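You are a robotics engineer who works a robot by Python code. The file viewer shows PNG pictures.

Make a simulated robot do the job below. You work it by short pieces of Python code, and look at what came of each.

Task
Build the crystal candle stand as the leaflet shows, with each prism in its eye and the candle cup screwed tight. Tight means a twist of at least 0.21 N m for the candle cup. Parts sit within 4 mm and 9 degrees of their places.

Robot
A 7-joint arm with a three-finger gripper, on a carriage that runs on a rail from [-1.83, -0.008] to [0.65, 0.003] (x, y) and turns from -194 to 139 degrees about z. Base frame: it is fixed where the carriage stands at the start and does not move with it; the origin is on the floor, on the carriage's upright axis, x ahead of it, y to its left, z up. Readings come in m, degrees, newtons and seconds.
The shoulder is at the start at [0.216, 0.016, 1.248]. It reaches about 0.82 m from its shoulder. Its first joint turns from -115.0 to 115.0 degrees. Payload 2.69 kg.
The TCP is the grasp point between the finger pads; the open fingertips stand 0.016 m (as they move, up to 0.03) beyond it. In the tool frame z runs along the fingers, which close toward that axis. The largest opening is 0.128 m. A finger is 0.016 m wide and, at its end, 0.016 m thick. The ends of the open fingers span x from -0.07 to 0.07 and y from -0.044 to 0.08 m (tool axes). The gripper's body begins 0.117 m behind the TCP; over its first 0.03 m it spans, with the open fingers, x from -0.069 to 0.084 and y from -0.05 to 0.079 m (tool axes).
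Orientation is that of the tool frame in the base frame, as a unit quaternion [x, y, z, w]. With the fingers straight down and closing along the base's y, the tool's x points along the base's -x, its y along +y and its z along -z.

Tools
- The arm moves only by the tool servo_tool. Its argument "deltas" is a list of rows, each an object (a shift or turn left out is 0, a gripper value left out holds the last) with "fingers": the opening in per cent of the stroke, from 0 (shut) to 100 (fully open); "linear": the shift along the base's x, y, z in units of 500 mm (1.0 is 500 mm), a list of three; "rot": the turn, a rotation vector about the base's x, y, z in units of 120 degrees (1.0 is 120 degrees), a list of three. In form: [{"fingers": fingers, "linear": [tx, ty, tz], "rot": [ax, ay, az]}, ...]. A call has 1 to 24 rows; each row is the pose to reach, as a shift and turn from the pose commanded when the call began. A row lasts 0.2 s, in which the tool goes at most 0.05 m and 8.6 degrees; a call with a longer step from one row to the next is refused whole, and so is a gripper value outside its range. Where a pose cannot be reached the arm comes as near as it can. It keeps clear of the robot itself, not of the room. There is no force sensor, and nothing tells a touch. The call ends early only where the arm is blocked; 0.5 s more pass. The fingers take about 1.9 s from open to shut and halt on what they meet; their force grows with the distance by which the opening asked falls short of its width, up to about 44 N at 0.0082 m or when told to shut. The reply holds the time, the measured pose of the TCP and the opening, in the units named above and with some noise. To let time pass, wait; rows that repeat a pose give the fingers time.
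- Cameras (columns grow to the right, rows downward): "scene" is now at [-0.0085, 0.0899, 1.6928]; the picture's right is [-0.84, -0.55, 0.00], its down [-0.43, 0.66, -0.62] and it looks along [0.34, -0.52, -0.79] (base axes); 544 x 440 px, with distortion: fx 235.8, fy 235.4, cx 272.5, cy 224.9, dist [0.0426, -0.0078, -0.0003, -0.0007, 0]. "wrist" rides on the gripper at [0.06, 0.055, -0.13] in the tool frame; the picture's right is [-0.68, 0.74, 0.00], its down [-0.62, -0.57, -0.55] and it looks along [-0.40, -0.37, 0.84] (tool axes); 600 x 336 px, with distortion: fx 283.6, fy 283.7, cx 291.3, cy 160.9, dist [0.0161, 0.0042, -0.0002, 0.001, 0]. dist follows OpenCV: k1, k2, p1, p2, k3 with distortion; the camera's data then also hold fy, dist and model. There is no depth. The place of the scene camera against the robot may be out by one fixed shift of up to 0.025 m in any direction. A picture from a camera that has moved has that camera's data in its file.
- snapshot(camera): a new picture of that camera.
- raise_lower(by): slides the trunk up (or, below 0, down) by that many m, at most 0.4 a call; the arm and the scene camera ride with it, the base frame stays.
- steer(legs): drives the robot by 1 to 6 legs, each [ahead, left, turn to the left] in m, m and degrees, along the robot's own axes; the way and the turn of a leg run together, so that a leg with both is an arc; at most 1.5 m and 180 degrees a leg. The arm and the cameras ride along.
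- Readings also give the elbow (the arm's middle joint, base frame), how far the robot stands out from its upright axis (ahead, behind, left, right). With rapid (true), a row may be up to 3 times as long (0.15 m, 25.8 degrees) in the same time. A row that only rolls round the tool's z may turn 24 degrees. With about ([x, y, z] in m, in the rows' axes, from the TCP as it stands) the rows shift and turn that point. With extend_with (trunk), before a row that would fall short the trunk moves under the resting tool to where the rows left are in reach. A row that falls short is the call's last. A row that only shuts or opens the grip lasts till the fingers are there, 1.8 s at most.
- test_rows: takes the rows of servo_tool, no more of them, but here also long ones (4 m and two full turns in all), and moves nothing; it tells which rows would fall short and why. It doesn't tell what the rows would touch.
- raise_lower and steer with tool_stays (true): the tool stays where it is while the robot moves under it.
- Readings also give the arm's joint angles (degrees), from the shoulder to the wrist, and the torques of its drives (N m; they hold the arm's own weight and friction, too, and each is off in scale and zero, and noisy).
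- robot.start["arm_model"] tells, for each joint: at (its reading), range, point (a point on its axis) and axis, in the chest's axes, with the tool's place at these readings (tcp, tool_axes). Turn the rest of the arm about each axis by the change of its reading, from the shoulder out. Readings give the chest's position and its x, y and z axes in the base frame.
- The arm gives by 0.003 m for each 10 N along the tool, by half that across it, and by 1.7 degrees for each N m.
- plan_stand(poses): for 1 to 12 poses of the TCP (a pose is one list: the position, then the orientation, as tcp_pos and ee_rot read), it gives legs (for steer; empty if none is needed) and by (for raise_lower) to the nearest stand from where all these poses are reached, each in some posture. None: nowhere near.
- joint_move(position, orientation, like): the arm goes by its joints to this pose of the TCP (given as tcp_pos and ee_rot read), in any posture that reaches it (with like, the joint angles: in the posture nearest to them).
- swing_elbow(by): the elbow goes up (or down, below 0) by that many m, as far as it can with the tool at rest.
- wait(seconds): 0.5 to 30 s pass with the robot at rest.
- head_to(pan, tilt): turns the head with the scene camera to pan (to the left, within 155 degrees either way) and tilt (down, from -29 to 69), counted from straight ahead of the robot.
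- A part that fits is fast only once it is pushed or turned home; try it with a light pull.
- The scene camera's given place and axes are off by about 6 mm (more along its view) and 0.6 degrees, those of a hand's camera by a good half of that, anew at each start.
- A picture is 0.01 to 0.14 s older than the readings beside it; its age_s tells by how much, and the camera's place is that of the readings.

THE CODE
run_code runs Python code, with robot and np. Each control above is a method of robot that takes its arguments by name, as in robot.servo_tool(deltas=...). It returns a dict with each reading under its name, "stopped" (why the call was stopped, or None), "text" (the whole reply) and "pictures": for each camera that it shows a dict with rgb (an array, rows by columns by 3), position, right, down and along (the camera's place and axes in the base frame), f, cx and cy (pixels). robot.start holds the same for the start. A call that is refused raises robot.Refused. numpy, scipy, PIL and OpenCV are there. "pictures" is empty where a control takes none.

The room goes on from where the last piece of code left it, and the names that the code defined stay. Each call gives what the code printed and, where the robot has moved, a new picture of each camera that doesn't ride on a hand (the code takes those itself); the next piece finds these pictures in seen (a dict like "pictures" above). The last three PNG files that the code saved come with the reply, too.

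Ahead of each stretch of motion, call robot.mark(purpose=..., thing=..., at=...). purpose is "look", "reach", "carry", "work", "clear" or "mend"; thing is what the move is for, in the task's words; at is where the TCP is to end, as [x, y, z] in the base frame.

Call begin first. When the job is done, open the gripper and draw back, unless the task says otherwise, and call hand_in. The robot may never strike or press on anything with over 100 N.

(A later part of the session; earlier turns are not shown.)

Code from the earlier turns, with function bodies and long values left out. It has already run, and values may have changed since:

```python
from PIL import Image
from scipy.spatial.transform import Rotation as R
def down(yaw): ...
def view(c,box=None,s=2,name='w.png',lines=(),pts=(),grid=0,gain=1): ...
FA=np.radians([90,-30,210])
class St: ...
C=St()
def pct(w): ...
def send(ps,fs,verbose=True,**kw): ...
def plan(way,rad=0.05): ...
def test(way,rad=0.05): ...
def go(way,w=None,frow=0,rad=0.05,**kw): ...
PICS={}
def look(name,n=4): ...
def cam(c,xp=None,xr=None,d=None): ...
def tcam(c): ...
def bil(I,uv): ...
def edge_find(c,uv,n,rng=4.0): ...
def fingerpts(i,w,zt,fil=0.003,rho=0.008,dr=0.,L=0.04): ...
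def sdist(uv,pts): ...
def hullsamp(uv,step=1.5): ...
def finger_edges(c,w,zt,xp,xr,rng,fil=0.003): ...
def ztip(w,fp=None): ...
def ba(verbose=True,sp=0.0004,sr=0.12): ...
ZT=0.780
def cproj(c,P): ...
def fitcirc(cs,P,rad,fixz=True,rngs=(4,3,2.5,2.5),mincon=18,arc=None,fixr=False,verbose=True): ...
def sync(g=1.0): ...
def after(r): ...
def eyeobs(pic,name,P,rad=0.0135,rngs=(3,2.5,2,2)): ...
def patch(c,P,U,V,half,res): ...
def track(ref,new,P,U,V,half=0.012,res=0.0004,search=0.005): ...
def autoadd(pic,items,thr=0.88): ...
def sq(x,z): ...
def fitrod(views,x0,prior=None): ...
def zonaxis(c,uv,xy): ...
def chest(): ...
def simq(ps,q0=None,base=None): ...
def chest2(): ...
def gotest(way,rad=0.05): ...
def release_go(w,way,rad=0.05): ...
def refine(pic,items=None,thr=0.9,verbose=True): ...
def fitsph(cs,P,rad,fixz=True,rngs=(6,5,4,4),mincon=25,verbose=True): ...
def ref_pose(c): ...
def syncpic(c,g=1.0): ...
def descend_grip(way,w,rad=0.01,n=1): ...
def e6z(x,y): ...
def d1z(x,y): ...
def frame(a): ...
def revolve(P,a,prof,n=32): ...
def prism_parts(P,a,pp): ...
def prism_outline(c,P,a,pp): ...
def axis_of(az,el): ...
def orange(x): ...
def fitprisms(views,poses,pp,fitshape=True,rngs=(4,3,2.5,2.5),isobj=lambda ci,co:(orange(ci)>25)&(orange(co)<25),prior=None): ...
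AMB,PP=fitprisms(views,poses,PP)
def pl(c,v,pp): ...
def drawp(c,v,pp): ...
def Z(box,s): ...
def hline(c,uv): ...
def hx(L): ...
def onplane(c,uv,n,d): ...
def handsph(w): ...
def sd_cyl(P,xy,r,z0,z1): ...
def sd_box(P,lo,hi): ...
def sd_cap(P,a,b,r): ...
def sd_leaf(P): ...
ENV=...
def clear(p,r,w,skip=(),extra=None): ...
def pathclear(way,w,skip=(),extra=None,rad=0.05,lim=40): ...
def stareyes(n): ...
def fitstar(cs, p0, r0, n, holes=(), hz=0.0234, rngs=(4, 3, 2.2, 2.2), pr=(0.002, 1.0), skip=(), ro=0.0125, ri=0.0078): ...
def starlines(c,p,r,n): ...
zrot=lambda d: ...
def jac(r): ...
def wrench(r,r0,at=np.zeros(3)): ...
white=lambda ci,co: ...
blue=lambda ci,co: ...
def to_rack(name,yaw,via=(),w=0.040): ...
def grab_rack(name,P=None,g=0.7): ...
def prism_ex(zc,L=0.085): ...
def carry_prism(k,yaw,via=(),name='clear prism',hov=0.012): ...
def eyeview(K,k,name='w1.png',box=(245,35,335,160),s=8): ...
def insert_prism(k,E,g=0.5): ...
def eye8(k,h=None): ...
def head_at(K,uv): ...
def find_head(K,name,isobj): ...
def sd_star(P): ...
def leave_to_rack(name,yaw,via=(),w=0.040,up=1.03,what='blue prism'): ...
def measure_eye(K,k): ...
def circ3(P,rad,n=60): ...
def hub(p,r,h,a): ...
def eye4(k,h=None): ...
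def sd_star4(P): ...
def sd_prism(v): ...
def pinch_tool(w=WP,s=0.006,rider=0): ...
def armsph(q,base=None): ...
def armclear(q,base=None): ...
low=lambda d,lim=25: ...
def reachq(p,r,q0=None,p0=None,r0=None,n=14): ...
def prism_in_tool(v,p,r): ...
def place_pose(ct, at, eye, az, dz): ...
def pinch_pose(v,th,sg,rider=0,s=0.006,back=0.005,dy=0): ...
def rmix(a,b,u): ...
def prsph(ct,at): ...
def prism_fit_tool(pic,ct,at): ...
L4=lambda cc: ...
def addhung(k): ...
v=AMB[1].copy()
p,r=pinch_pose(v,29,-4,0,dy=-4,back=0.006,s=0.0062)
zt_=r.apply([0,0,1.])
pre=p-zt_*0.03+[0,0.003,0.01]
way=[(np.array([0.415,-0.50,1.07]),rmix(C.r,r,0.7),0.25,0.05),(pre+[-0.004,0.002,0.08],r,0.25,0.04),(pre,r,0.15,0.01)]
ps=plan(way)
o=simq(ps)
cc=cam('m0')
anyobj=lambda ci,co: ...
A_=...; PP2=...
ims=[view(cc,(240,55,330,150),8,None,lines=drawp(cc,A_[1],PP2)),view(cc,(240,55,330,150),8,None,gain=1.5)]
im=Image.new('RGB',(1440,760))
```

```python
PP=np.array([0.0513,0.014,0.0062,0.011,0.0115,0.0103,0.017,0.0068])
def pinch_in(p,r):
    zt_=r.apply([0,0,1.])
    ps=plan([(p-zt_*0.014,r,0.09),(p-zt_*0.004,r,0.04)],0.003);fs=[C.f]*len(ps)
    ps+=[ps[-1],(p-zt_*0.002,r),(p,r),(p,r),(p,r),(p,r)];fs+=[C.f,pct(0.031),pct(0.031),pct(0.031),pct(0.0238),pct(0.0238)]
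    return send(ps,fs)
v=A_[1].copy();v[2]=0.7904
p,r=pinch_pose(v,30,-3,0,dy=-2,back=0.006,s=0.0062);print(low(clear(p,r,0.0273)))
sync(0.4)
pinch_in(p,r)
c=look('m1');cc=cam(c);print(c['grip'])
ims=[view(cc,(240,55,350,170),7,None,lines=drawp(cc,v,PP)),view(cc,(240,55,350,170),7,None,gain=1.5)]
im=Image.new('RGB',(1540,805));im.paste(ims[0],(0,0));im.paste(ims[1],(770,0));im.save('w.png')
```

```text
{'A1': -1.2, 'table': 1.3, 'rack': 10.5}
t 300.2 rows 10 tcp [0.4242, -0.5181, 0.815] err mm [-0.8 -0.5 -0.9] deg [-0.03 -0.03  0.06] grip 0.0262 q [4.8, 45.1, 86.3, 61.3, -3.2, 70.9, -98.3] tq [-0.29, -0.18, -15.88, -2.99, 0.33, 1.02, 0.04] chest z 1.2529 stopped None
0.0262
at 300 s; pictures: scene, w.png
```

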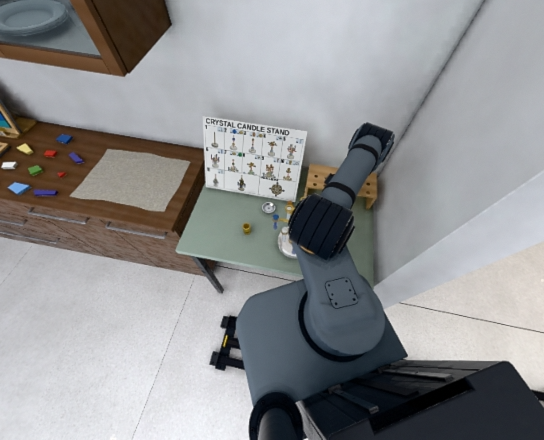

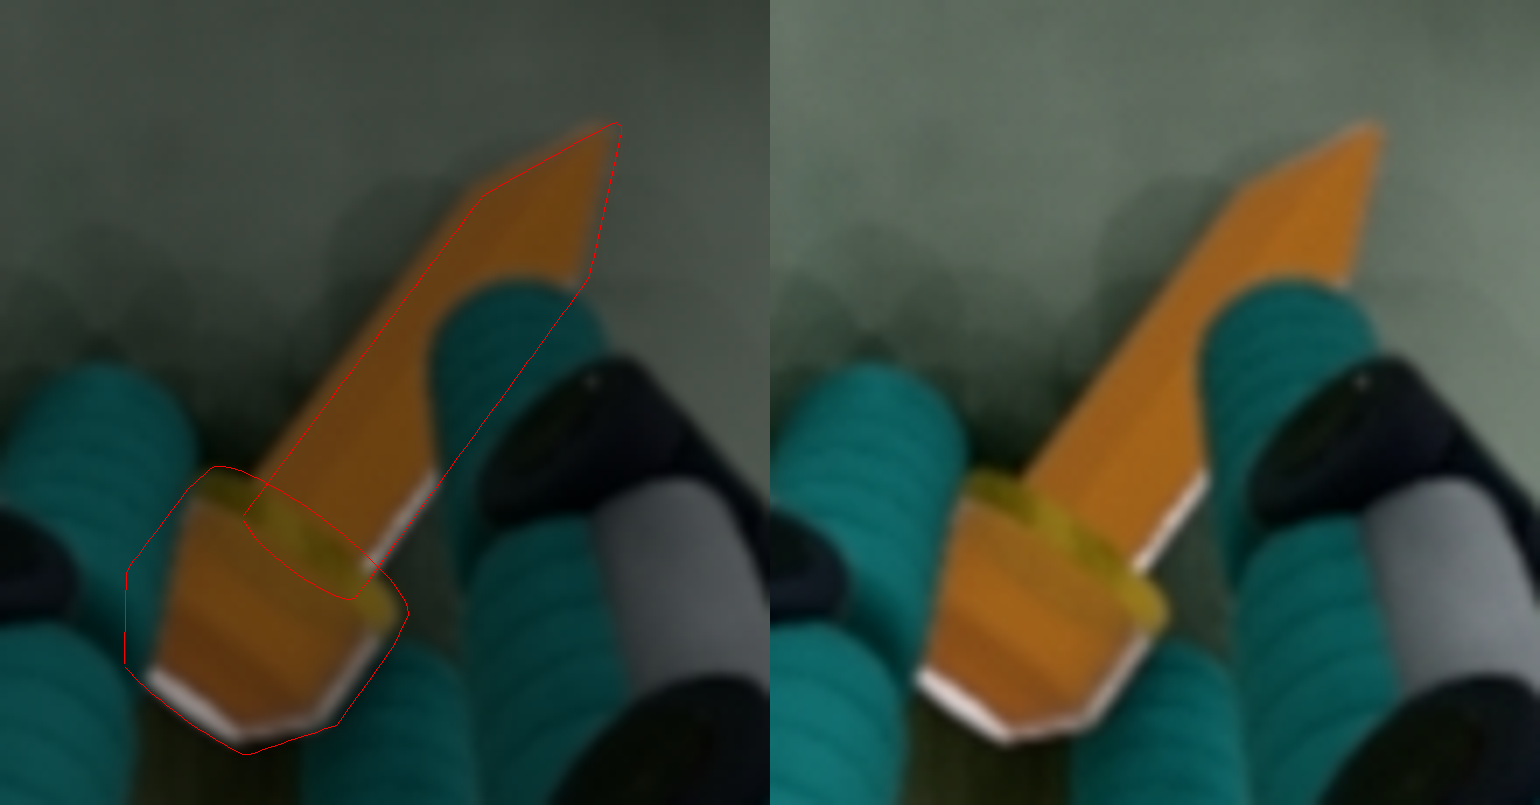

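```python
def fit_held(pic,v0,pitch=None):
    # fit in the base frame of this picture, with the head centre kept on the pinch line's height
    c=PICS[pic];cc=cam(c);z0=v0[2];e0=v0[4]
    A,_=fitprisms({0:[cc]},{0:v0.copy()},PP,fitshape=False,rngs=(3,2,2),prior=lambda x:[(x[2]-z0)/0.0001,(x[4]-e0)/0.003])
    return A[0]
v2=fit_held('m1',v);print(v2[:3],np.degrees(v2[3:]))
ct,at=prism_in_tool(v2,c['tcp'],c['rot']);print(ct,at,np.degrees(np.arccos(at[2])), 'head centre vs pinch',(ct-at*0.006-pinch_tool(0.0262,0.0062,0))*1e3)
vt=np.r_[ct,np.arctan2(at[1],at[0]),np.arcsin(at[2])]
ENV.pop('A1')
for az in (30,38,45,55):
    for dz in (0.028,0.024):
        pp_,rp_=place_pose(ct,at,eye4(1),az,dz);print(az,dz,low(clear(pp_,rp_,0.0262),15),low(clear(pp_,rp_,0.036),15))
    pp_,rp_=place_pose(ct,at,eye4(1),az,0.063)
    way=[(C.p+[-0.002,0,0.05],C.r,0.12,0.02),(np.array([0.405,-0.515,1.02]),rmix(C.r,rp_,0.12),0.25,0.05),(np.array([0.44,-0.43,1.16]),rmix(C.r,rp_,0.45),0.25,0.06),(pp_+[-0.005,0.0,0.045],rmix(C.r,rp_,0.95),0.2,0.03),(pp_,rp_,0.1),(pp_-[0,0,0.04],rp_,0.1)]
    ps=plan(way);o=simq(ps);print(len(ps),o[-1],pathclear(way[:-1],0.0262,extra=prsph(ct,at)));test(way)
```

```text
rms 0.1 87 shape mm [51.3 14.   6.2 11.  11.5 10.3 17.   6.8]
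[ 0.4298 -0.5117  0.7904] [46.0956 -5.4031]
[ 0.0018 -0.0049  0.0255] [0.0104 0.8154 0.5789] 54.62857463565303 head centre vs pinch [ 1.7082  0.7272 -0.6898]
30 0.028 {'star4': 2.7, 'rod': 9.4} {'star4': 2.0, 'rod': 5.5}
30 0.024 {'star4': 0.4, 'rod': 9.4} {'star4': -0.5, 'rod': 5.5}
20 (array([-86.,  78.,  42., 128., -93.,  66.,  61.]), True) {'table': -0.0, 'star4': 8.5, 'rack': 10.6, 'rod': 15.3, 'ring2': 18.5, 'marble': 33.7, 'A2': 34.2, 'green': 37.5, 'star8': 38.5}
20 every row is in reach
38 0.028 {'star4': 2.7, 'rod': 11.9} {'star4': 2.0, 'rod': 8.4}
38 0.024 {'star4': 0.4, 'rod': 11.9} {'star4': -0.3, 'rod': 8.4}
20 (array([ -91.,   83.,   41.,  134., -103.,   64.,   67.]), True) {'table': -0.0, 'star4': 8.5, 'rack': 10.6, 'rod': 15.7, 'ring2': 18.5, 'marble': 33.7, 'A2': 34.2, 'green': 37.5, 'star8': 38.5}
20 every row is in reach
45 0.028 {'star4': 2.7, 'rod': 14.1} {'star4': 2.0, 'rod': 11.4}
45 0.024 {'star4': 0.4, 'rod': 14.1} {'star4': -0.3, 'rod': 11.4}
20 (array([ -95.,   87.,   40.,  139., -114.,   64.,   72.]), True) {'table': -0.0, 'star4': 8.5, 'rack': 10.6, 'rod': 16.1, 'ring2': 18.5, 'marble': 33.7, 'A2': 34.2, 'green': 37.5, 'star8': 38.5}
20 every row is in reach
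55 0.028 {'star4': 2.7} {'star4': 2.0}
55 0.024 {'star4': 0.4} {'star4': -0.3}
20 (array([-105.,   99.,   39.,  143., -129.,   65.,   76.]), True) {'table': -0.0, 'star4': 8.5, 'rack': 10.6, 'rod': 16.6, 'ring2': 18.5, 'marble': 33.7, 'A2': 34.2, 'green': 37.5, 'star8': 38.5}
20 every row is in reach
at 300 s; pictures: scene
```

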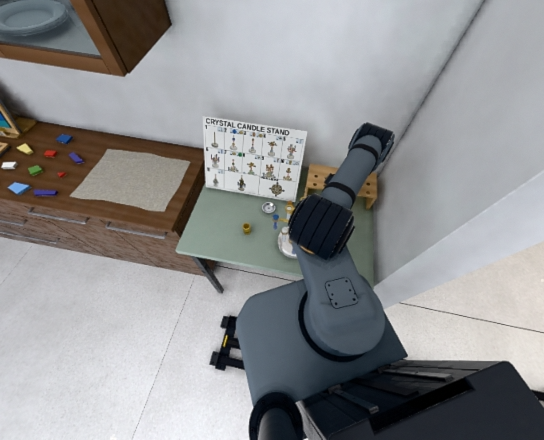

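```python
def padlines(tc,w):
    L=[];t=np.linspace(0,2*np.pi,40)
    for an in FA:
        e=np.array([np.cos(an),np.sin(an),0])*(w/2+0.008);zt0=ztip(w)
        P=np.r_[circ3(e+[0,0,zt0],0.0056),circ3(e+[0,0,zt0-0.0007],0.0073),circ3(e+[0,0,zt0-0.0024],0.008),circ3(e+[0,0,zt0-0.035],0.008)]
        L.append(hullsamp(cproj(tc,P),1.0)[0])
    return L
tc=tcam('m1')
def prior2(x):
    hc=x[:3]-axis_of(x[3],x[4])*0.006
    return [(hc[0]-0.0003)/0.0001,(np.degrees(np.arccos(axis_of(x[3],x[4])[2]))-54.6)/0.2]
A,_=fitprisms({0:[tc]},{0:vt.copy()},PP,fitshape=False,rngs=(3,2,2),prior=prior2);print(A[0][:3],axis_of(*A[0][3:]),c['tcp']+c['rot'].apply(A[0][:3]))
A2_,_=fitprisms({0:[tc]},{0:vt.copy()},PP,fitshape=False,rngs=(3,2,2));print(A2_[0][:3],axis_of(*A2_[0][3:]),c['tcp']+c['rot'].apply(A2_[0][:3]))
ims=[view(tc,(230,55,350,185),7,None,lines=drawp(tc,vt,PP)+padlines(tc,0.0268),gain=1.5),view(tc,(230,55,350,185),7,None,lines=drawp(tc,A[0],PP),gain=1.5)]
im=Image.new('RGB',(1680,910));im.paste(ims[0],(0,0));im.paste(ims[1],(840,0));im.save('w.png')
```

```text
rms 0.26 94 shape mm [51.3 14.   6.2 11.  11.5 10.3 17.   6.8]
[ 0.0004 -0.0052  0.0292] [0.0209 0.8148 0.5793] [ 0.432  -0.5116  0.7872]
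rms 0.09 80 shape mm [51.3 14.   6.2 11.  11.5 10.3 17.   6.8]
[ 0.0033 -0.0034  0.0218] [-0.009   0.782   0.6232] [ 0.4282 -0.5109  0.7943]
at 300 s; pictures: w.png
```

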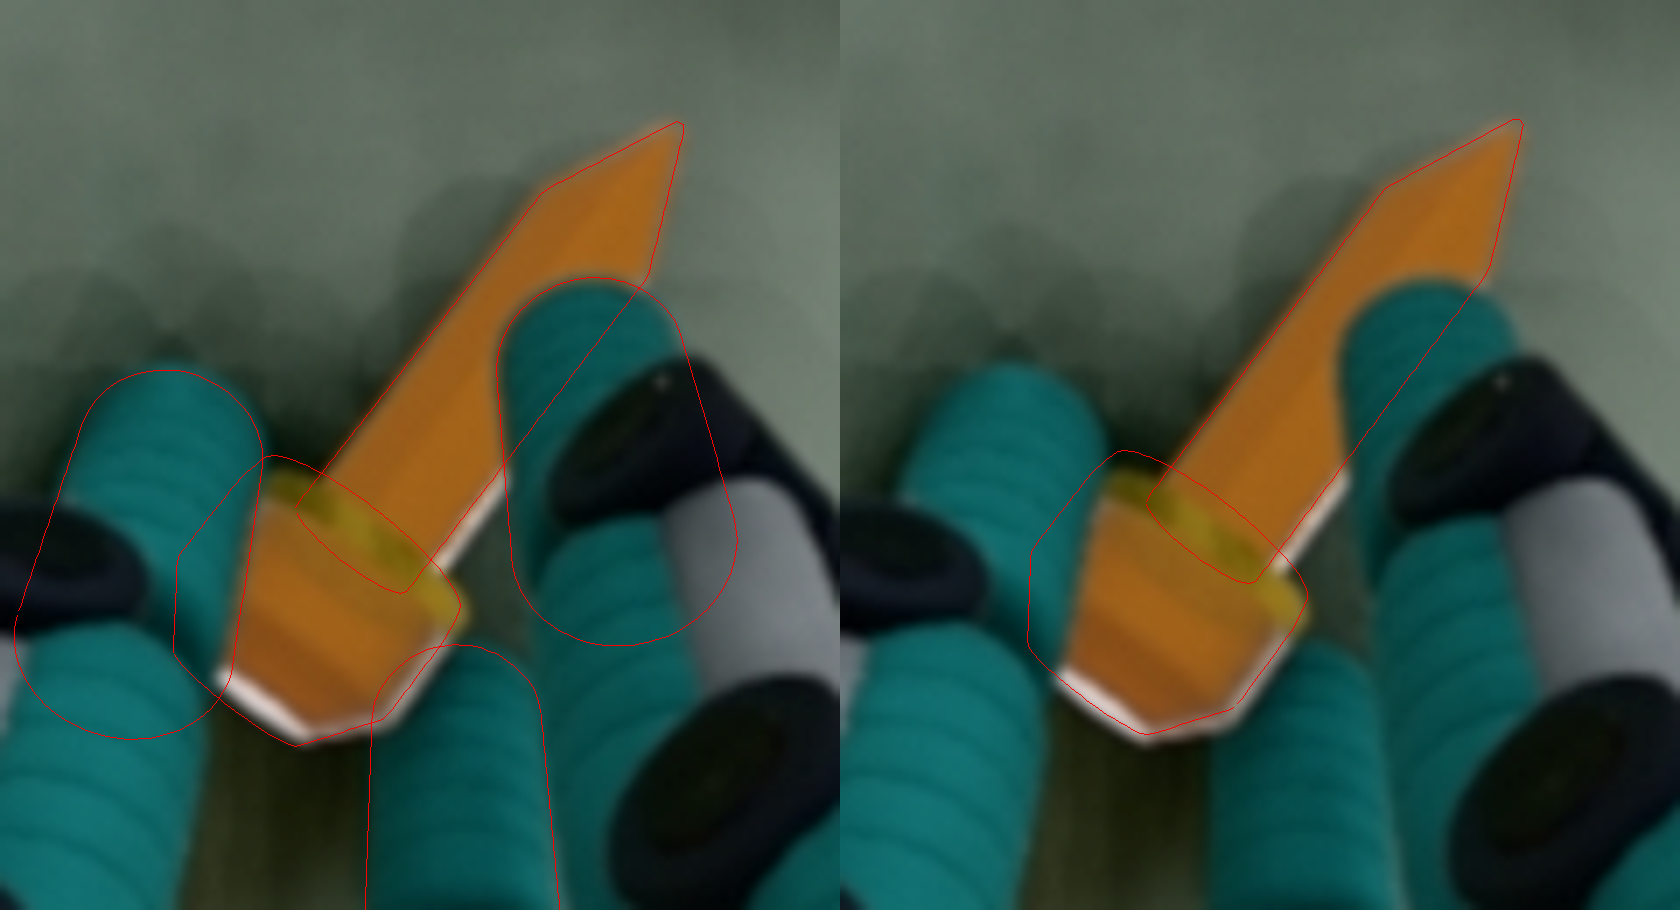

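```python
ct=ct+np.array([-0.0005,-0.0002,0.001]);vt=np.r_[ct,np.arctan2(at[1],at[0]),np.arcsin(at[2])]
AZ=38
pp_,rp_=place_pose(ct,at,eye4(1),AZ,0.028)
robot.mark(purpose='carry',thing='amber prism',at=list(pp_))
go([(C.p+[-0.002,0,0.04],C.r,0.1)])
c=look('m2');tc=tcam(c);print(c['grip'])
ims=[view(tcam('m1'),(230,55,350,185),7,None,lines=drawp(tc,vt,PP),gain=1.5),view(tc,(230,55,350,185),7,None,lines=drawp(tc,vt,PP),gain=1.5)]
im=Image.new('RGB',(1680,910));im.paste(ims[0],(0,0));im.paste(ims[1],(840,0));im.save('w.png')
```

```text
t 301.2 rows 3 tcp [0.423, -0.5166, 0.8561] err mm [0.  1.  0.2] deg [-0.2  -0.08  0.06] grip 0.0262 q [2.8, 47.8, 79.0, 67.3, -4.2, 72.4, -98.8] tq [0.76, -0.09, -16.58, -3.36, 0.13, 1.2, 0.0] chest z 1.2529 stopped None
0.0262
at 301 s; pictures: scene, w.png
```

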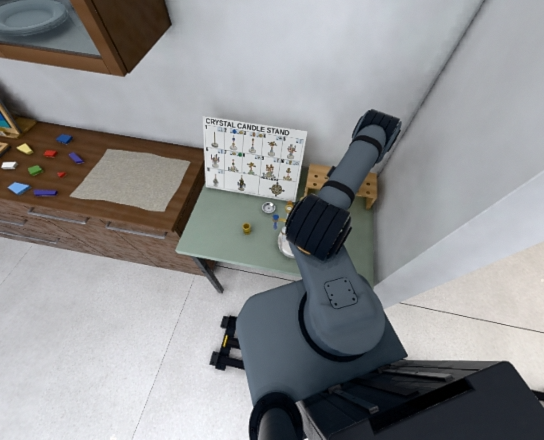

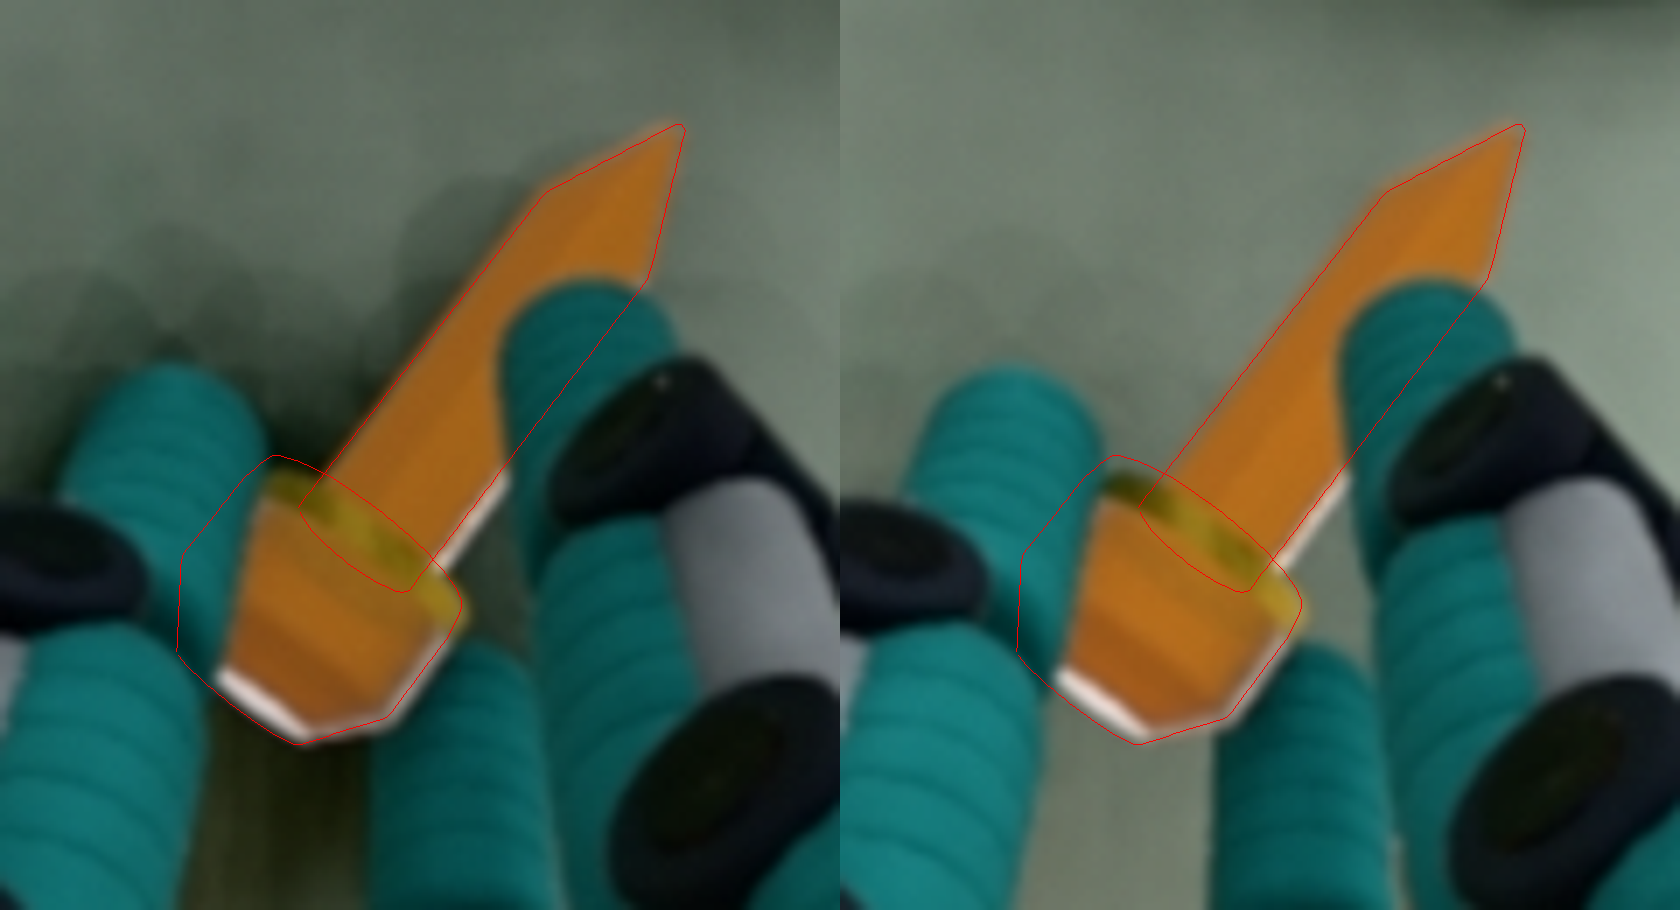

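```python
pp_,rp_=place_pose(ct,at,eye4(1),AZ,0.063)
way=[(np.array([0.407,-0.515,1.02]),rmix(C.r,rp_,0.12),0.25,0.05),(np.array([0.44,-0.42,1.16]),rmix(C.r,rp_,0.48),0.25,0.06),(pp_+[-0.005,0.003,0.045],rmix(C.r,rp_,0.95),0.2,0.03),(pp_,rp_,0.1)]
print(pathclear(way,0.0262,extra=prsph(ct,at)));gotest(way)
print([low(armclear(q),70) for q,k in simq(plan(way))])
go(way)
c=look('m3');tc=tcam(c);cc=cam(c);print(c['grip'])
view(cc,None,2,'w0.png',lines=L4(cc))
view(tc,(235,10,425,185),5,'w.png',lines=drawp(tc,vt,PP)+L4(cc),gain=1.2)
```

```text
{'star4': 8.5, 'rod': 18.3, 'ring2': 18.5, 'rack': 28.8, 'marble': 35.8, 'green': 37.5, 'H2': 38.5, 'table': 39.1, 'star8': 39.1}
[{}, {}, {}, {}, {}, {}, {}, {}, {}, {}, {}, {}, {}, {}, {}, {}]
t 304.9 rows 16 tcp [0.5285, -0.3208, 1.0964] err mm [ 0.4  0.7 -0.8] deg [ 0.09  0.04 -0.22] grip 0.0264 q [-90.0, 81.0, 32.0, 135.3, -98.1, 65.4, 57.4] tq [-0.29, 0.19, -11.26, -2.12, -0.23, 1.44, -0.02] chest z 1.2534 stopped None
0.0264
at 305 s; pictures: scene, w0.png, w.png
```

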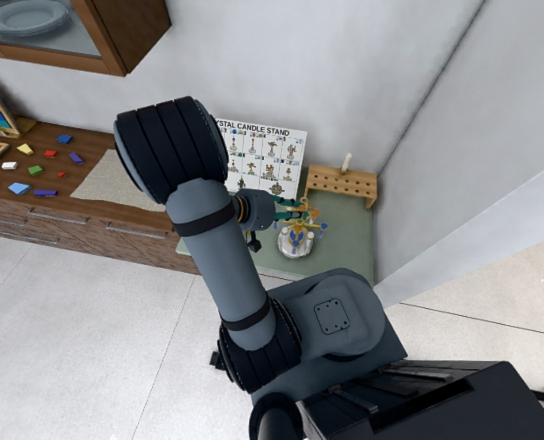

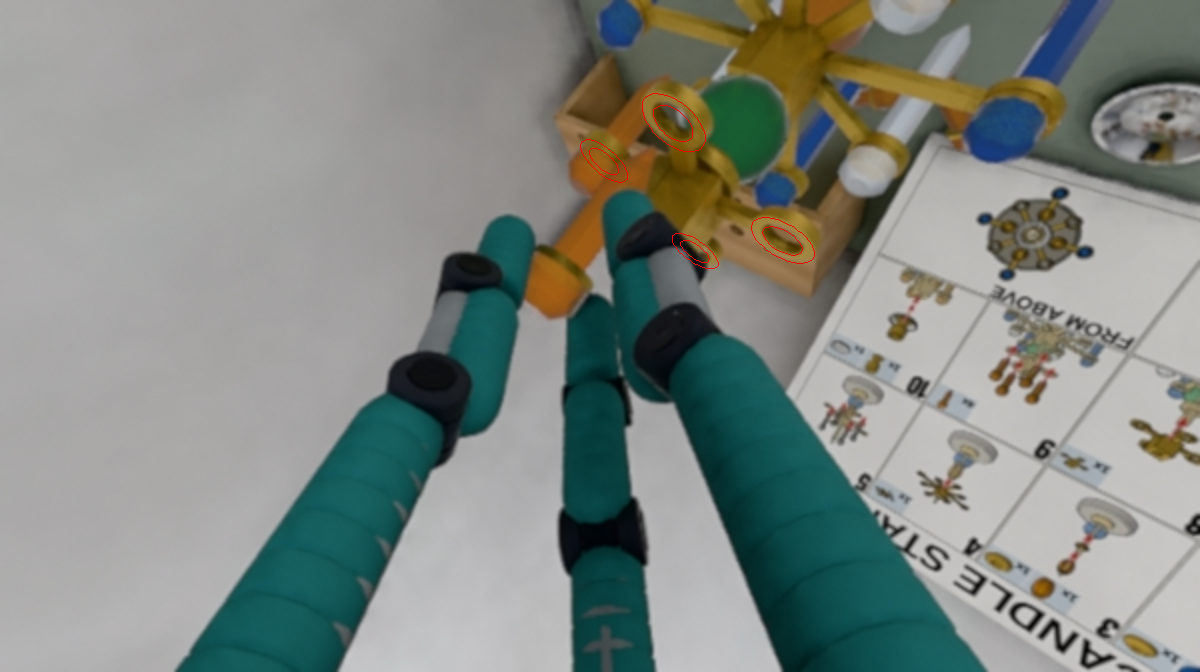

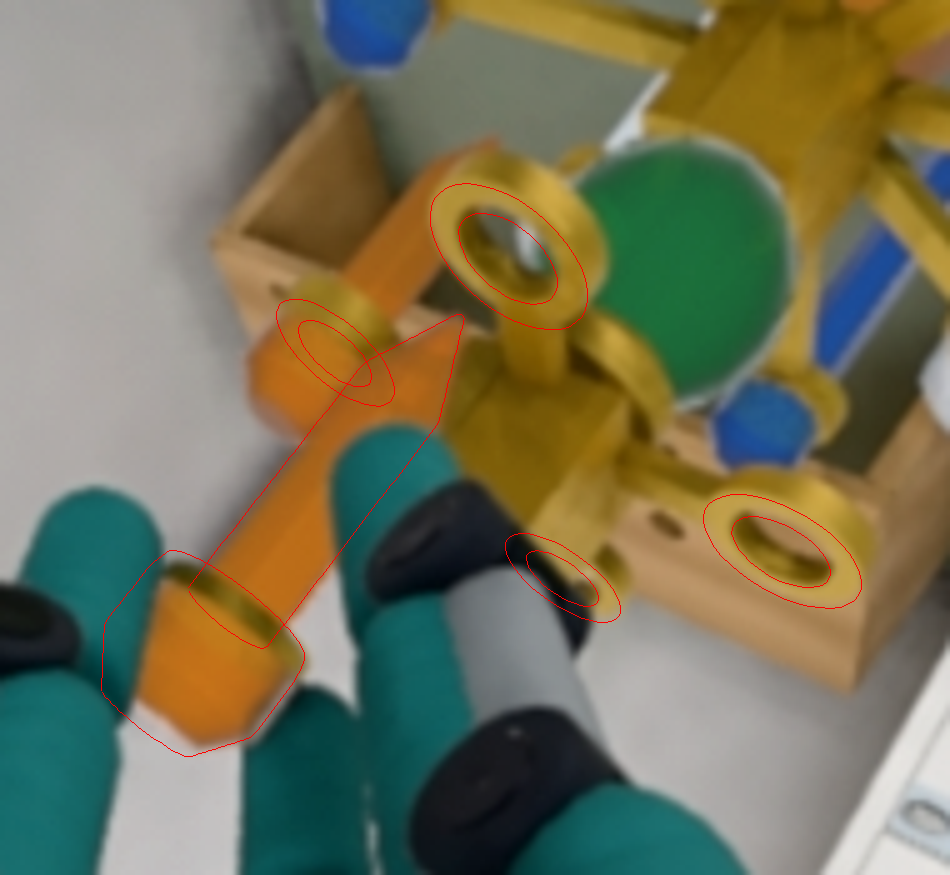

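```python
sync(0.4)
pq,_=place_pose(ct,at,eye4(1)+[-0.0002,0.0003,0],AZ,0.0275)
r0=C.last
rr=go([(pq+[0,0,0.025],rp_,0.04),(pq,rp_,0.04)],rad=0.004)
c=look('m4');tc=tcam(c);cc=cam(c);print(c['grip'],wrench(rr,r0))
view(tc,(235,10,425,185),5,'w.png',lines=drawp(tc,vt,PP)+L4(cc),gain=1.2)
```

```text
t 306.4 rows 5 tcp [0.5282, -0.321, 1.0619] err mm [0.3 0.2 0.2] deg [ 0.19 -0.01 -0.24] grip 0.0264 q [-91.4, 82.6, 39.6, 134.0, -102.2, 64.2, 65.3] tq [-0.02, 0.41, -11.54, -1.43, -0.26, 1.48, 0.0] chest z 1.2534 stopped None
0.0264 [ 0.6919  0.4666  0.3339  0.0106  0.0086 -0.0074]
at 306 s; pictures: scene, w.png
```

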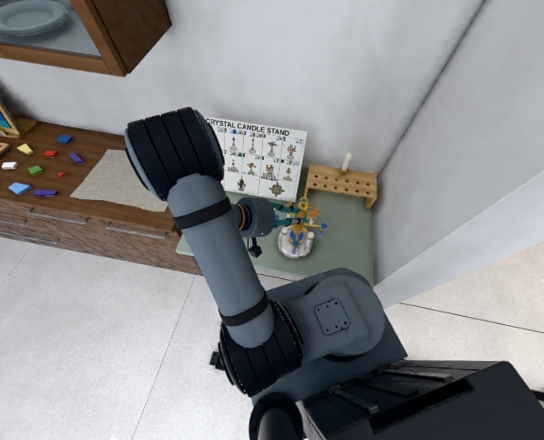

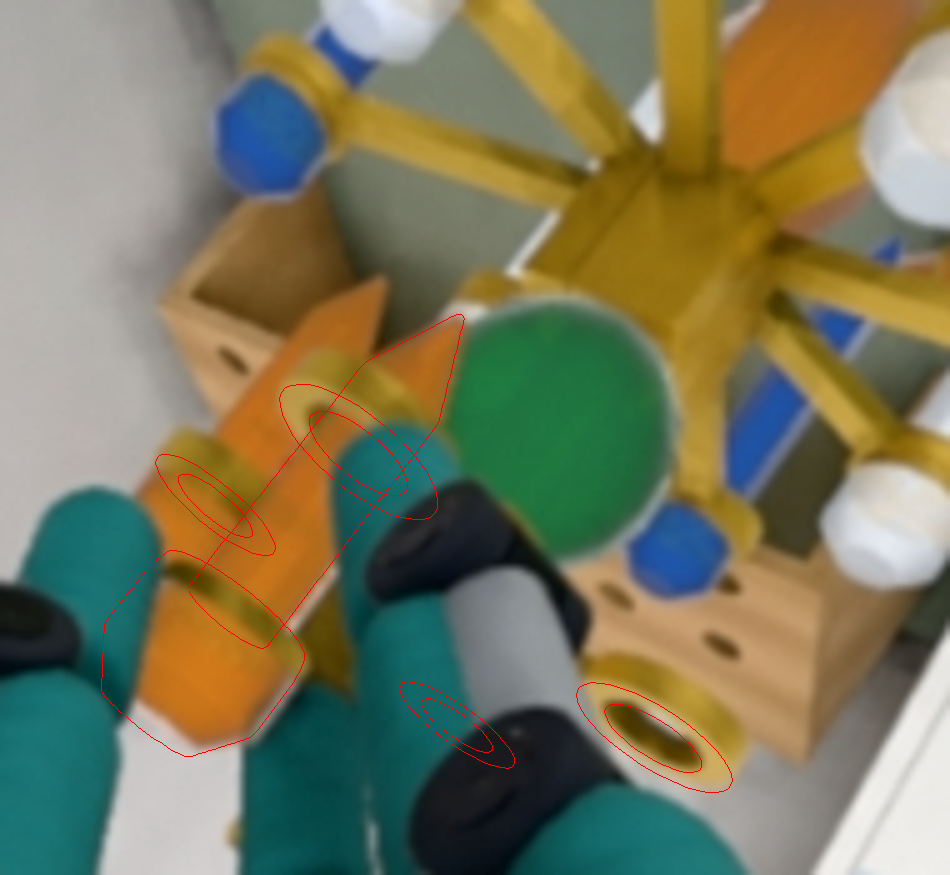

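```python
zt_=C.r.apply([0,0,1.]);pb=C.p-zt_*0.035+[0.004,-0.002,0.006]
gotest([(pb,C.r,0.1)])
robot.mark(purpose='clear',thing='amber prism',at=list(pb))
up=plan([(pb,C.r,0.1)])
send([(C.p,C.r)]*2+up,[pct(0.037)]*(2+len(up)))
c=look('m5');cc=cam(c)
vh=np.r_[eye4(1),0,-np.pi/2]
view(cc,(235,0,425,175),5,'w.png',lines=drawp(cc,vh,PP)+L4(cc),gain=1.2)
```

```text
t 308.1 rows 5 tcp [0.5545, -0.3054, 1.0882] err mm [0.1 0.3 0.3] deg [ 0.23 -0.03  0.03] grip 0.0372 q [-91.1, 76.0, 34.3, 133.4, -93.0, 66.7, 57.7] tq [0.48, -0.36, -10.83, -2.23, -0.22, 1.55, -0.04] chest z 1.2534 stopped None
at 308 s; pictures: scene, w.png
```

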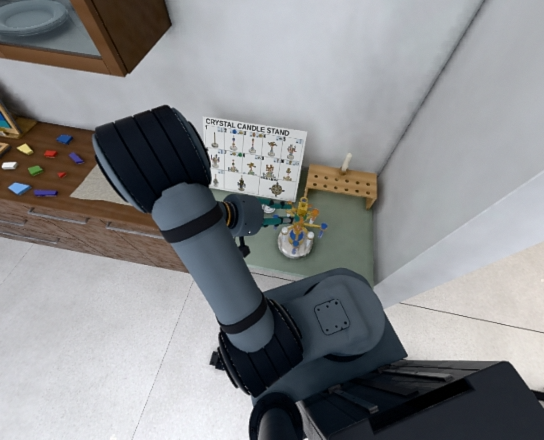

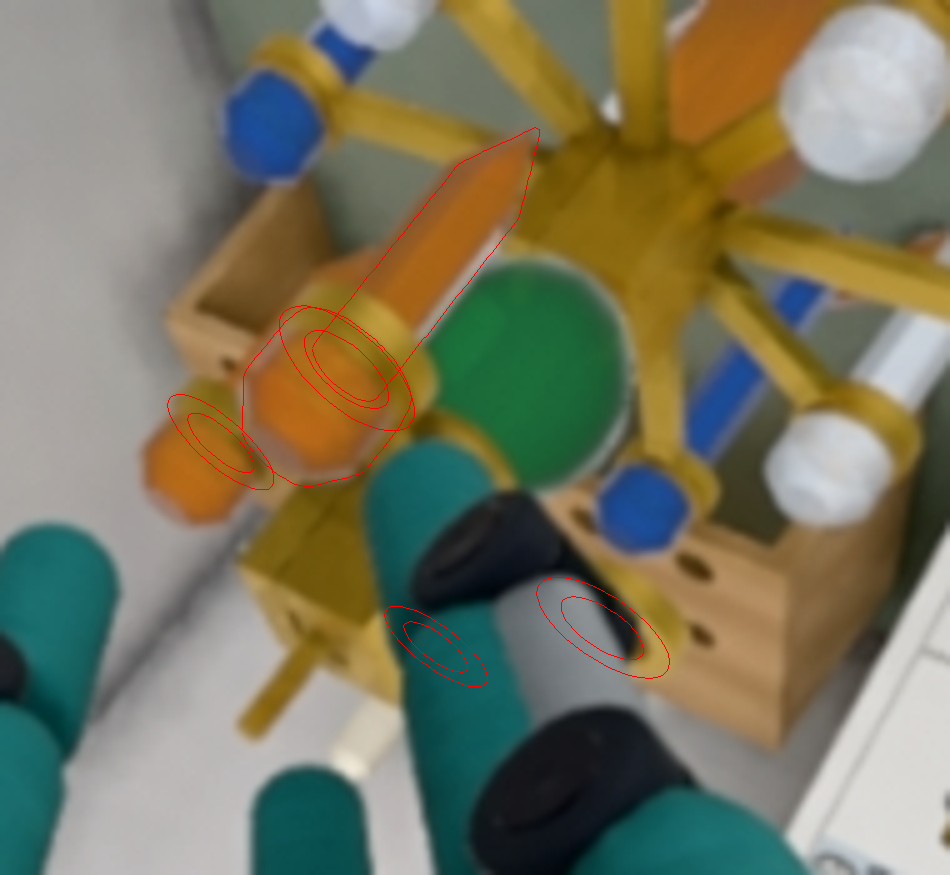

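```python
addhung(1)
A_,_=fitprisms({4:[cam('l4'),cam('l6'),cam('m0')],2:[cam('l4'),cam('l6'),cam('m0'),cam('l0')]},{k:AMB[k].copy() for k in (2,4)},PP,fitshape=False,rngs=(2.5,2,2),prior=lambda x:[(x[2]-0.7905)/0.0003,(x[7]-0.7905)/0.0003])
for k in A_: print(k,A_[k][:3].round(4),np.degrees(A_[k][3:]).round(1),((A_[k]-AMB[k])[:3]*1e3).round(1));AMB[k]=A_[k];ENV['A%d'%k]=sd_prism(AMB[k])
def cross_pose(v,single=2,shift=0.0019,ztab=0.0012):
    az=v[3];h=np.array([np.cos(az),np.sin(az),0]);n=np.array([-h[1],h[0],0])   # n: left of the tip's direction (south-west)
    # the single finger stands on +n ; the pair's line is skewed by 7 deg (further out at the head)
    ns=R.from_euler('z',7,degrees=True).apply(n)
    mid=v[:3]+h*0.0115;rho=0.0205
    p=mid+n*0.0142-ns*rho-ns*shift;p[2]=ZT+ztab+ztip(0.04)
    a1=np.degrees(np.arctan2(ns[1],ns[0]))+{0:0,1:-120,2:120}[single]
    return p,down(a1-90),a1
v=AMB[4];p,r,a1=cross_pose(v);print(p,a1,low(clear(p,r,0.04),40),low(clear(p,r,0.025),40))
for an in FA:
    q=p+r.apply(0.0205*np.array([np.cos(an),np.sin(an),0]))-v[:3];h=np.array([np.cos(v[3]),np.sin(v[3]),0]);print((q@h*1e3).round(1),(q@np.array([-h[1],h[0],0])*1e3).round(1))
way=[(np.array([0.64,-0.40,1.09]),rmix(C.r,r,0.5),0.25,0.06),(p+[0.02,0.0,0.16],rmix(C.r,r,0.98),0.25,0.05),(p+[0,0,0.04],r,0.15)]
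print(pathclear(way,0.04));test(way);print(simq(plan(way))[-1],[low(armclear(q),60) for q,k in simq(plan(way))])
```

```text
rms 0.28 431 shape mm [51.3 14.   6.2 11.  11.5 10.3 17.   6.8]
2 [ 0.4957 -0.5489  0.7903] [-144.5   -7.9] [-1.  -1.4 -0.4]
4 [ 0.5559 -0.5562  0.7903] [127.4  -7.1] [-0.3  0.1  0. ]
[ 0.5536 -0.54    0.811 ] -15.56254075015849 {'table': 1.2, 'A4': 4.3, 'leaf': 6.8, 'A2': 16.6, 'rack': 28.1, 'star8': 29.1, 'dish': 34.3} {'A4': -2.4, 'table': 2.2, 'leaf': 11.2, 'A2': 20.0, 'star8': 29.1, 'rack': 34.4, 'dish': 39.3}
-2.1 -20.4
33.1 -16.0
11.7 12.3
{'A4': 24.1, 'leaf': 25.9, 'rack': 28.1, 'A2': 30.6, 'star8': 32.0, 'H1': 33.9}
15 every row is in reach
(array([-36.,  65.,  70.,  81.,  -8.,  33.,   8.]), True) [{}, {}, {}, {}, {}, {}, {}, {}, {}, {}, {}, {}, {}, {}, {}]
at 308 s; pictures: scene
```

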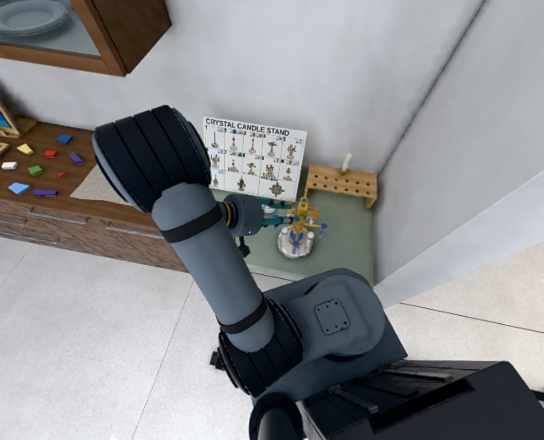

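```python
h=np.array([np.cos(v[3]),np.sin(v[3]),0]);p=p-h*0.002
way=[(np.array([0.64,-0.40,1.09]),rmix(C.r,r,0.5),0.25,0.06),(p+[0.02,0.0,0.16],rmix(C.r,r,0.98),0.25,0.05),(p+[0,0,0.04],r,0.15)]
robot.mark(purpose='reach',thing='amber prism',at=list(p))
go(way,w=0.041,frow=2)
c=look('n0');cc=refine('n0')
view(cc,None,2,'w0.png',lines=sum([drawp(cc,AMB[k],PP) for k in (2,4)],[])+[cproj(cc,np.array([[0.539,-0.574-0.05,0.78+0.0866],[0.539,-0.574,0.78],[0.62,-0.574,0.78]]))])
```

```text
t 311.5 rows 15 tcp [0.5553, -0.5421, 0.851] err mm [ 0.5 -0.5  0. ] deg [-0.25 -0.05  0.13] grip 0.0413 q [-37.3, 66.4, 71.1, 79.3, -8.5, 34.1, 7.0] tq [-0.69, 0.37, -17.37, -3.24, 0.06, -0.05, 0.02] chest z 1.2575 stopped None
n0 no features
at 311 s; pictures: scene, w0.png
```

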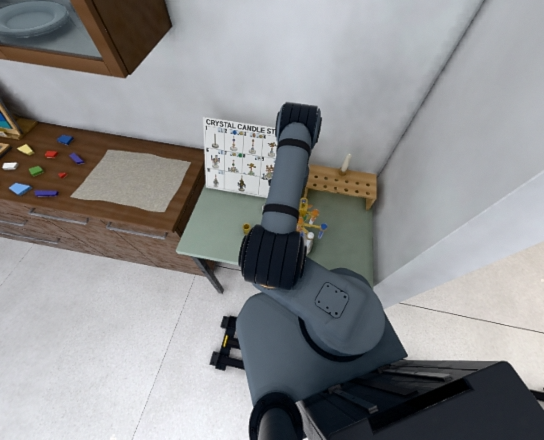

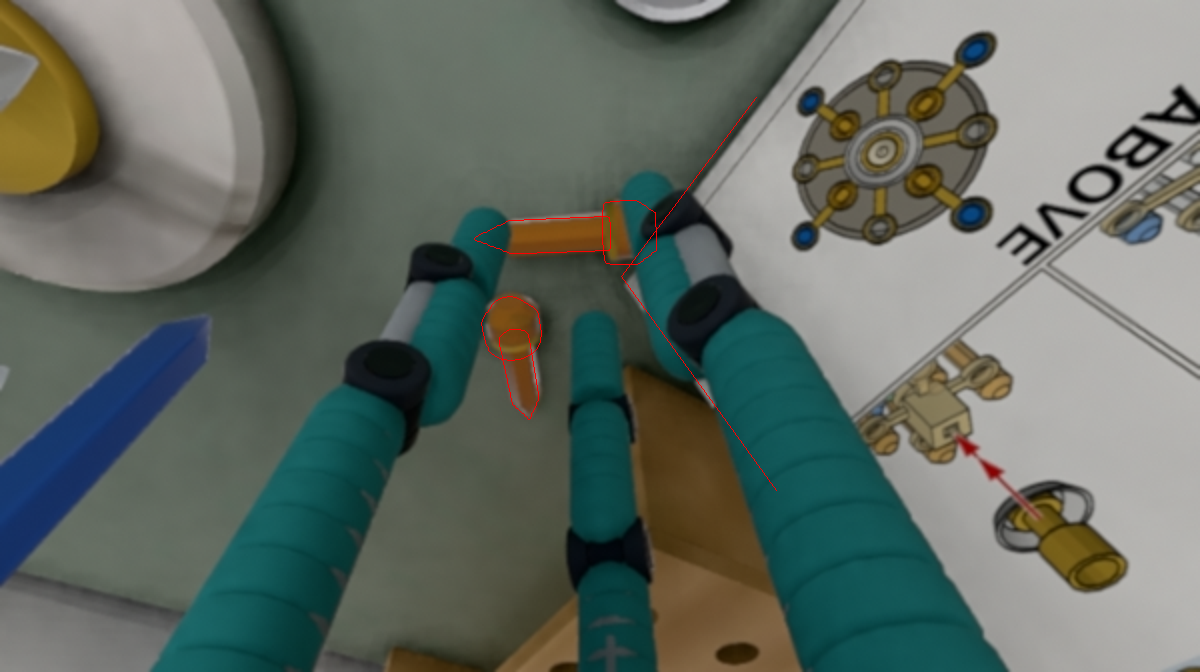

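```python
cc=cam('n0')
A_,_=fitprisms({4:[cc,cam('m0')],2:[cc,cam('m0')]},{k:AMB[k].copy() for k in (2,4)},PP,fitshape=False,rngs=(2.5,2,2),prior=lambda x:[(x[2]-0.7905)/0.0002,(x[7]-0.7905)/0.0002,(x[4]+0.11)/0.01,(x[9]+0.11)/0.01])
for k in A_: print(k,A_[k][:3].round(4),np.degrees(A_[k][3:]).round(1),((A_[k]-AMB[k])[:3]*1e3).round(1))
view(cc,(230,80,350,220),7,'w0.png',lines=sum([drawp(cc,A_[k],PP) for k in (2,4)],[]),gain=1.3)
im=view(cc,(410,150,590,320),6,None,gain=1.2).rotate(135,Image.BICUBIC,expand=False);im.save('w.png')
```

```text
rms 0.34 300 shape mm [51.3 14.   6.2 11.  11.5 10.3 17.   6.8]
2 [ 0.4962 -0.548   0.7904] [-144.3   -6.4] [0.6 0.9 0.1]
4 [ 0.556  -0.5565  0.7903] [128.2  -5.1] [ 0.2 -0.4  0.1]
at 311 s; pictures: w0.png, w.png
```

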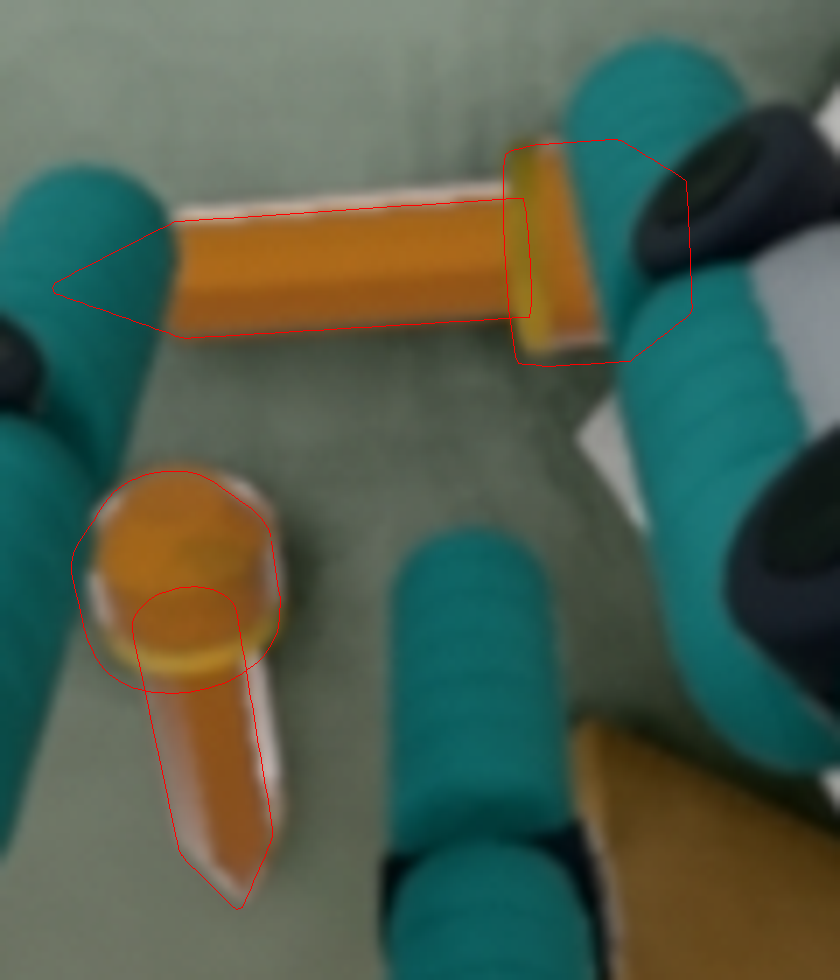

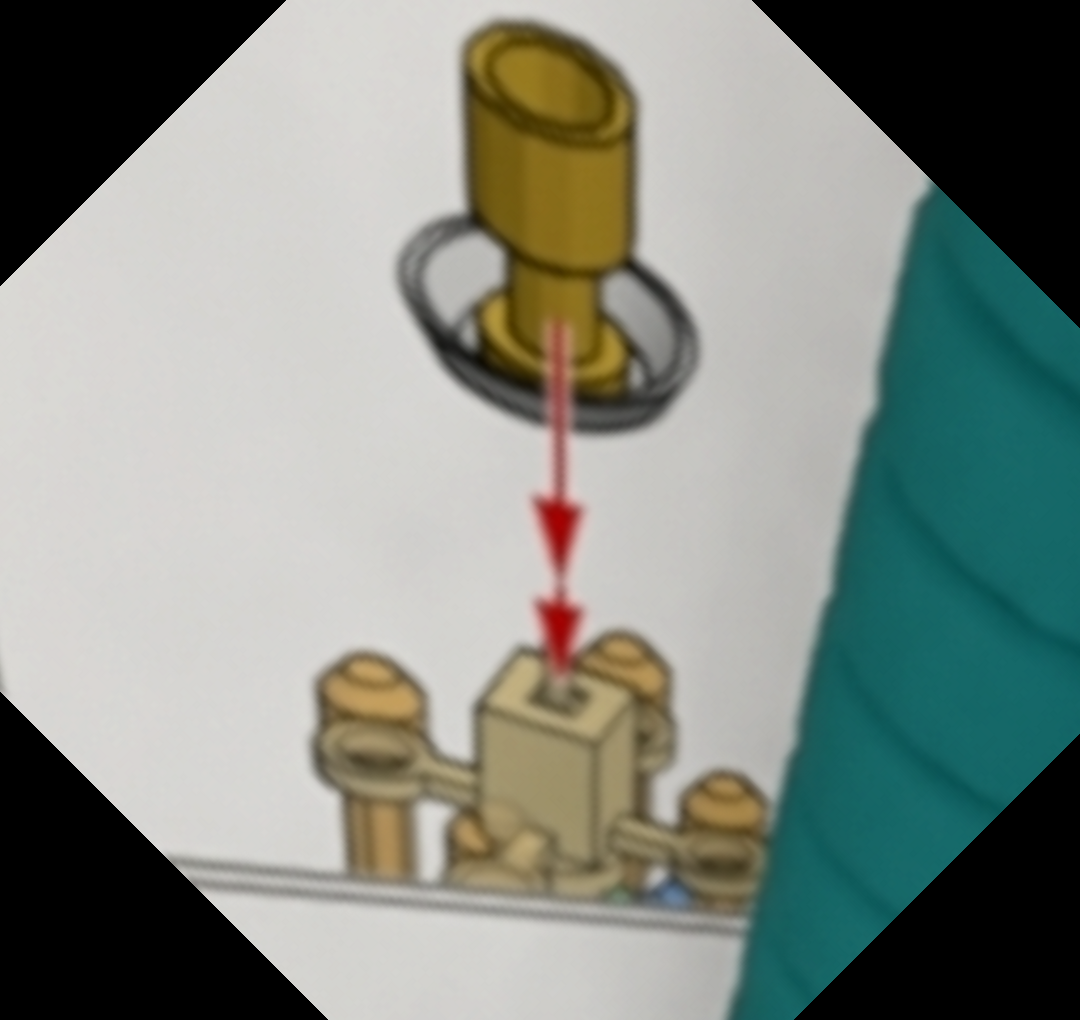

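```python
v=A_[4].copy();v[:2]+=np.array([0.0005,0.0004]);AMB[4]=v;AMB[2]=A_[2];AMB[2][:2]+=[0.0003,-0.0004]
for k in (2,4): ENV['A%d'%k]=sd_prism(AMB[k])
p,r,a1=cross_pose(v,ztab=0.0015);h=np.array([np.cos(v[3]),np.sin(v[3]),0]);p=p-h*0.002
print(low(clear(p,r,0.0413),30))
sync(0.4)
descend_grip([(p+[0,0,0.02],r,0.08),(p,r,0.035)],0.0205,n=2)
c=look('n1');cc=cam(c);print(c['grip'])
view(cc,(230,80,350,220),7,'w0.png',lines=drawp(cc,v,PP),gain=1.3)
```

```text
{'table': 1.5, 'leaf': 4.3, 'A4': 4.6, 'A2': 18.3, 'rack': 27.2}
t 313.8 rows 8 tcp [0.555, -0.5405, 0.8119] err mm [-0.3  1.1  0.6] deg [ 0.07 -0.09 -0.16] grip 0.0259 q [-35.4, 64.1, 77.7, 75.3, -7.8, 31.3, 7.7] tq [0.15, 0.06, -16.94, -3.33, 0.01, 0.05, 0.03] chest z 1.2575 stopped None
0.0259
at 314 s; pictures: scene, w0.png
```

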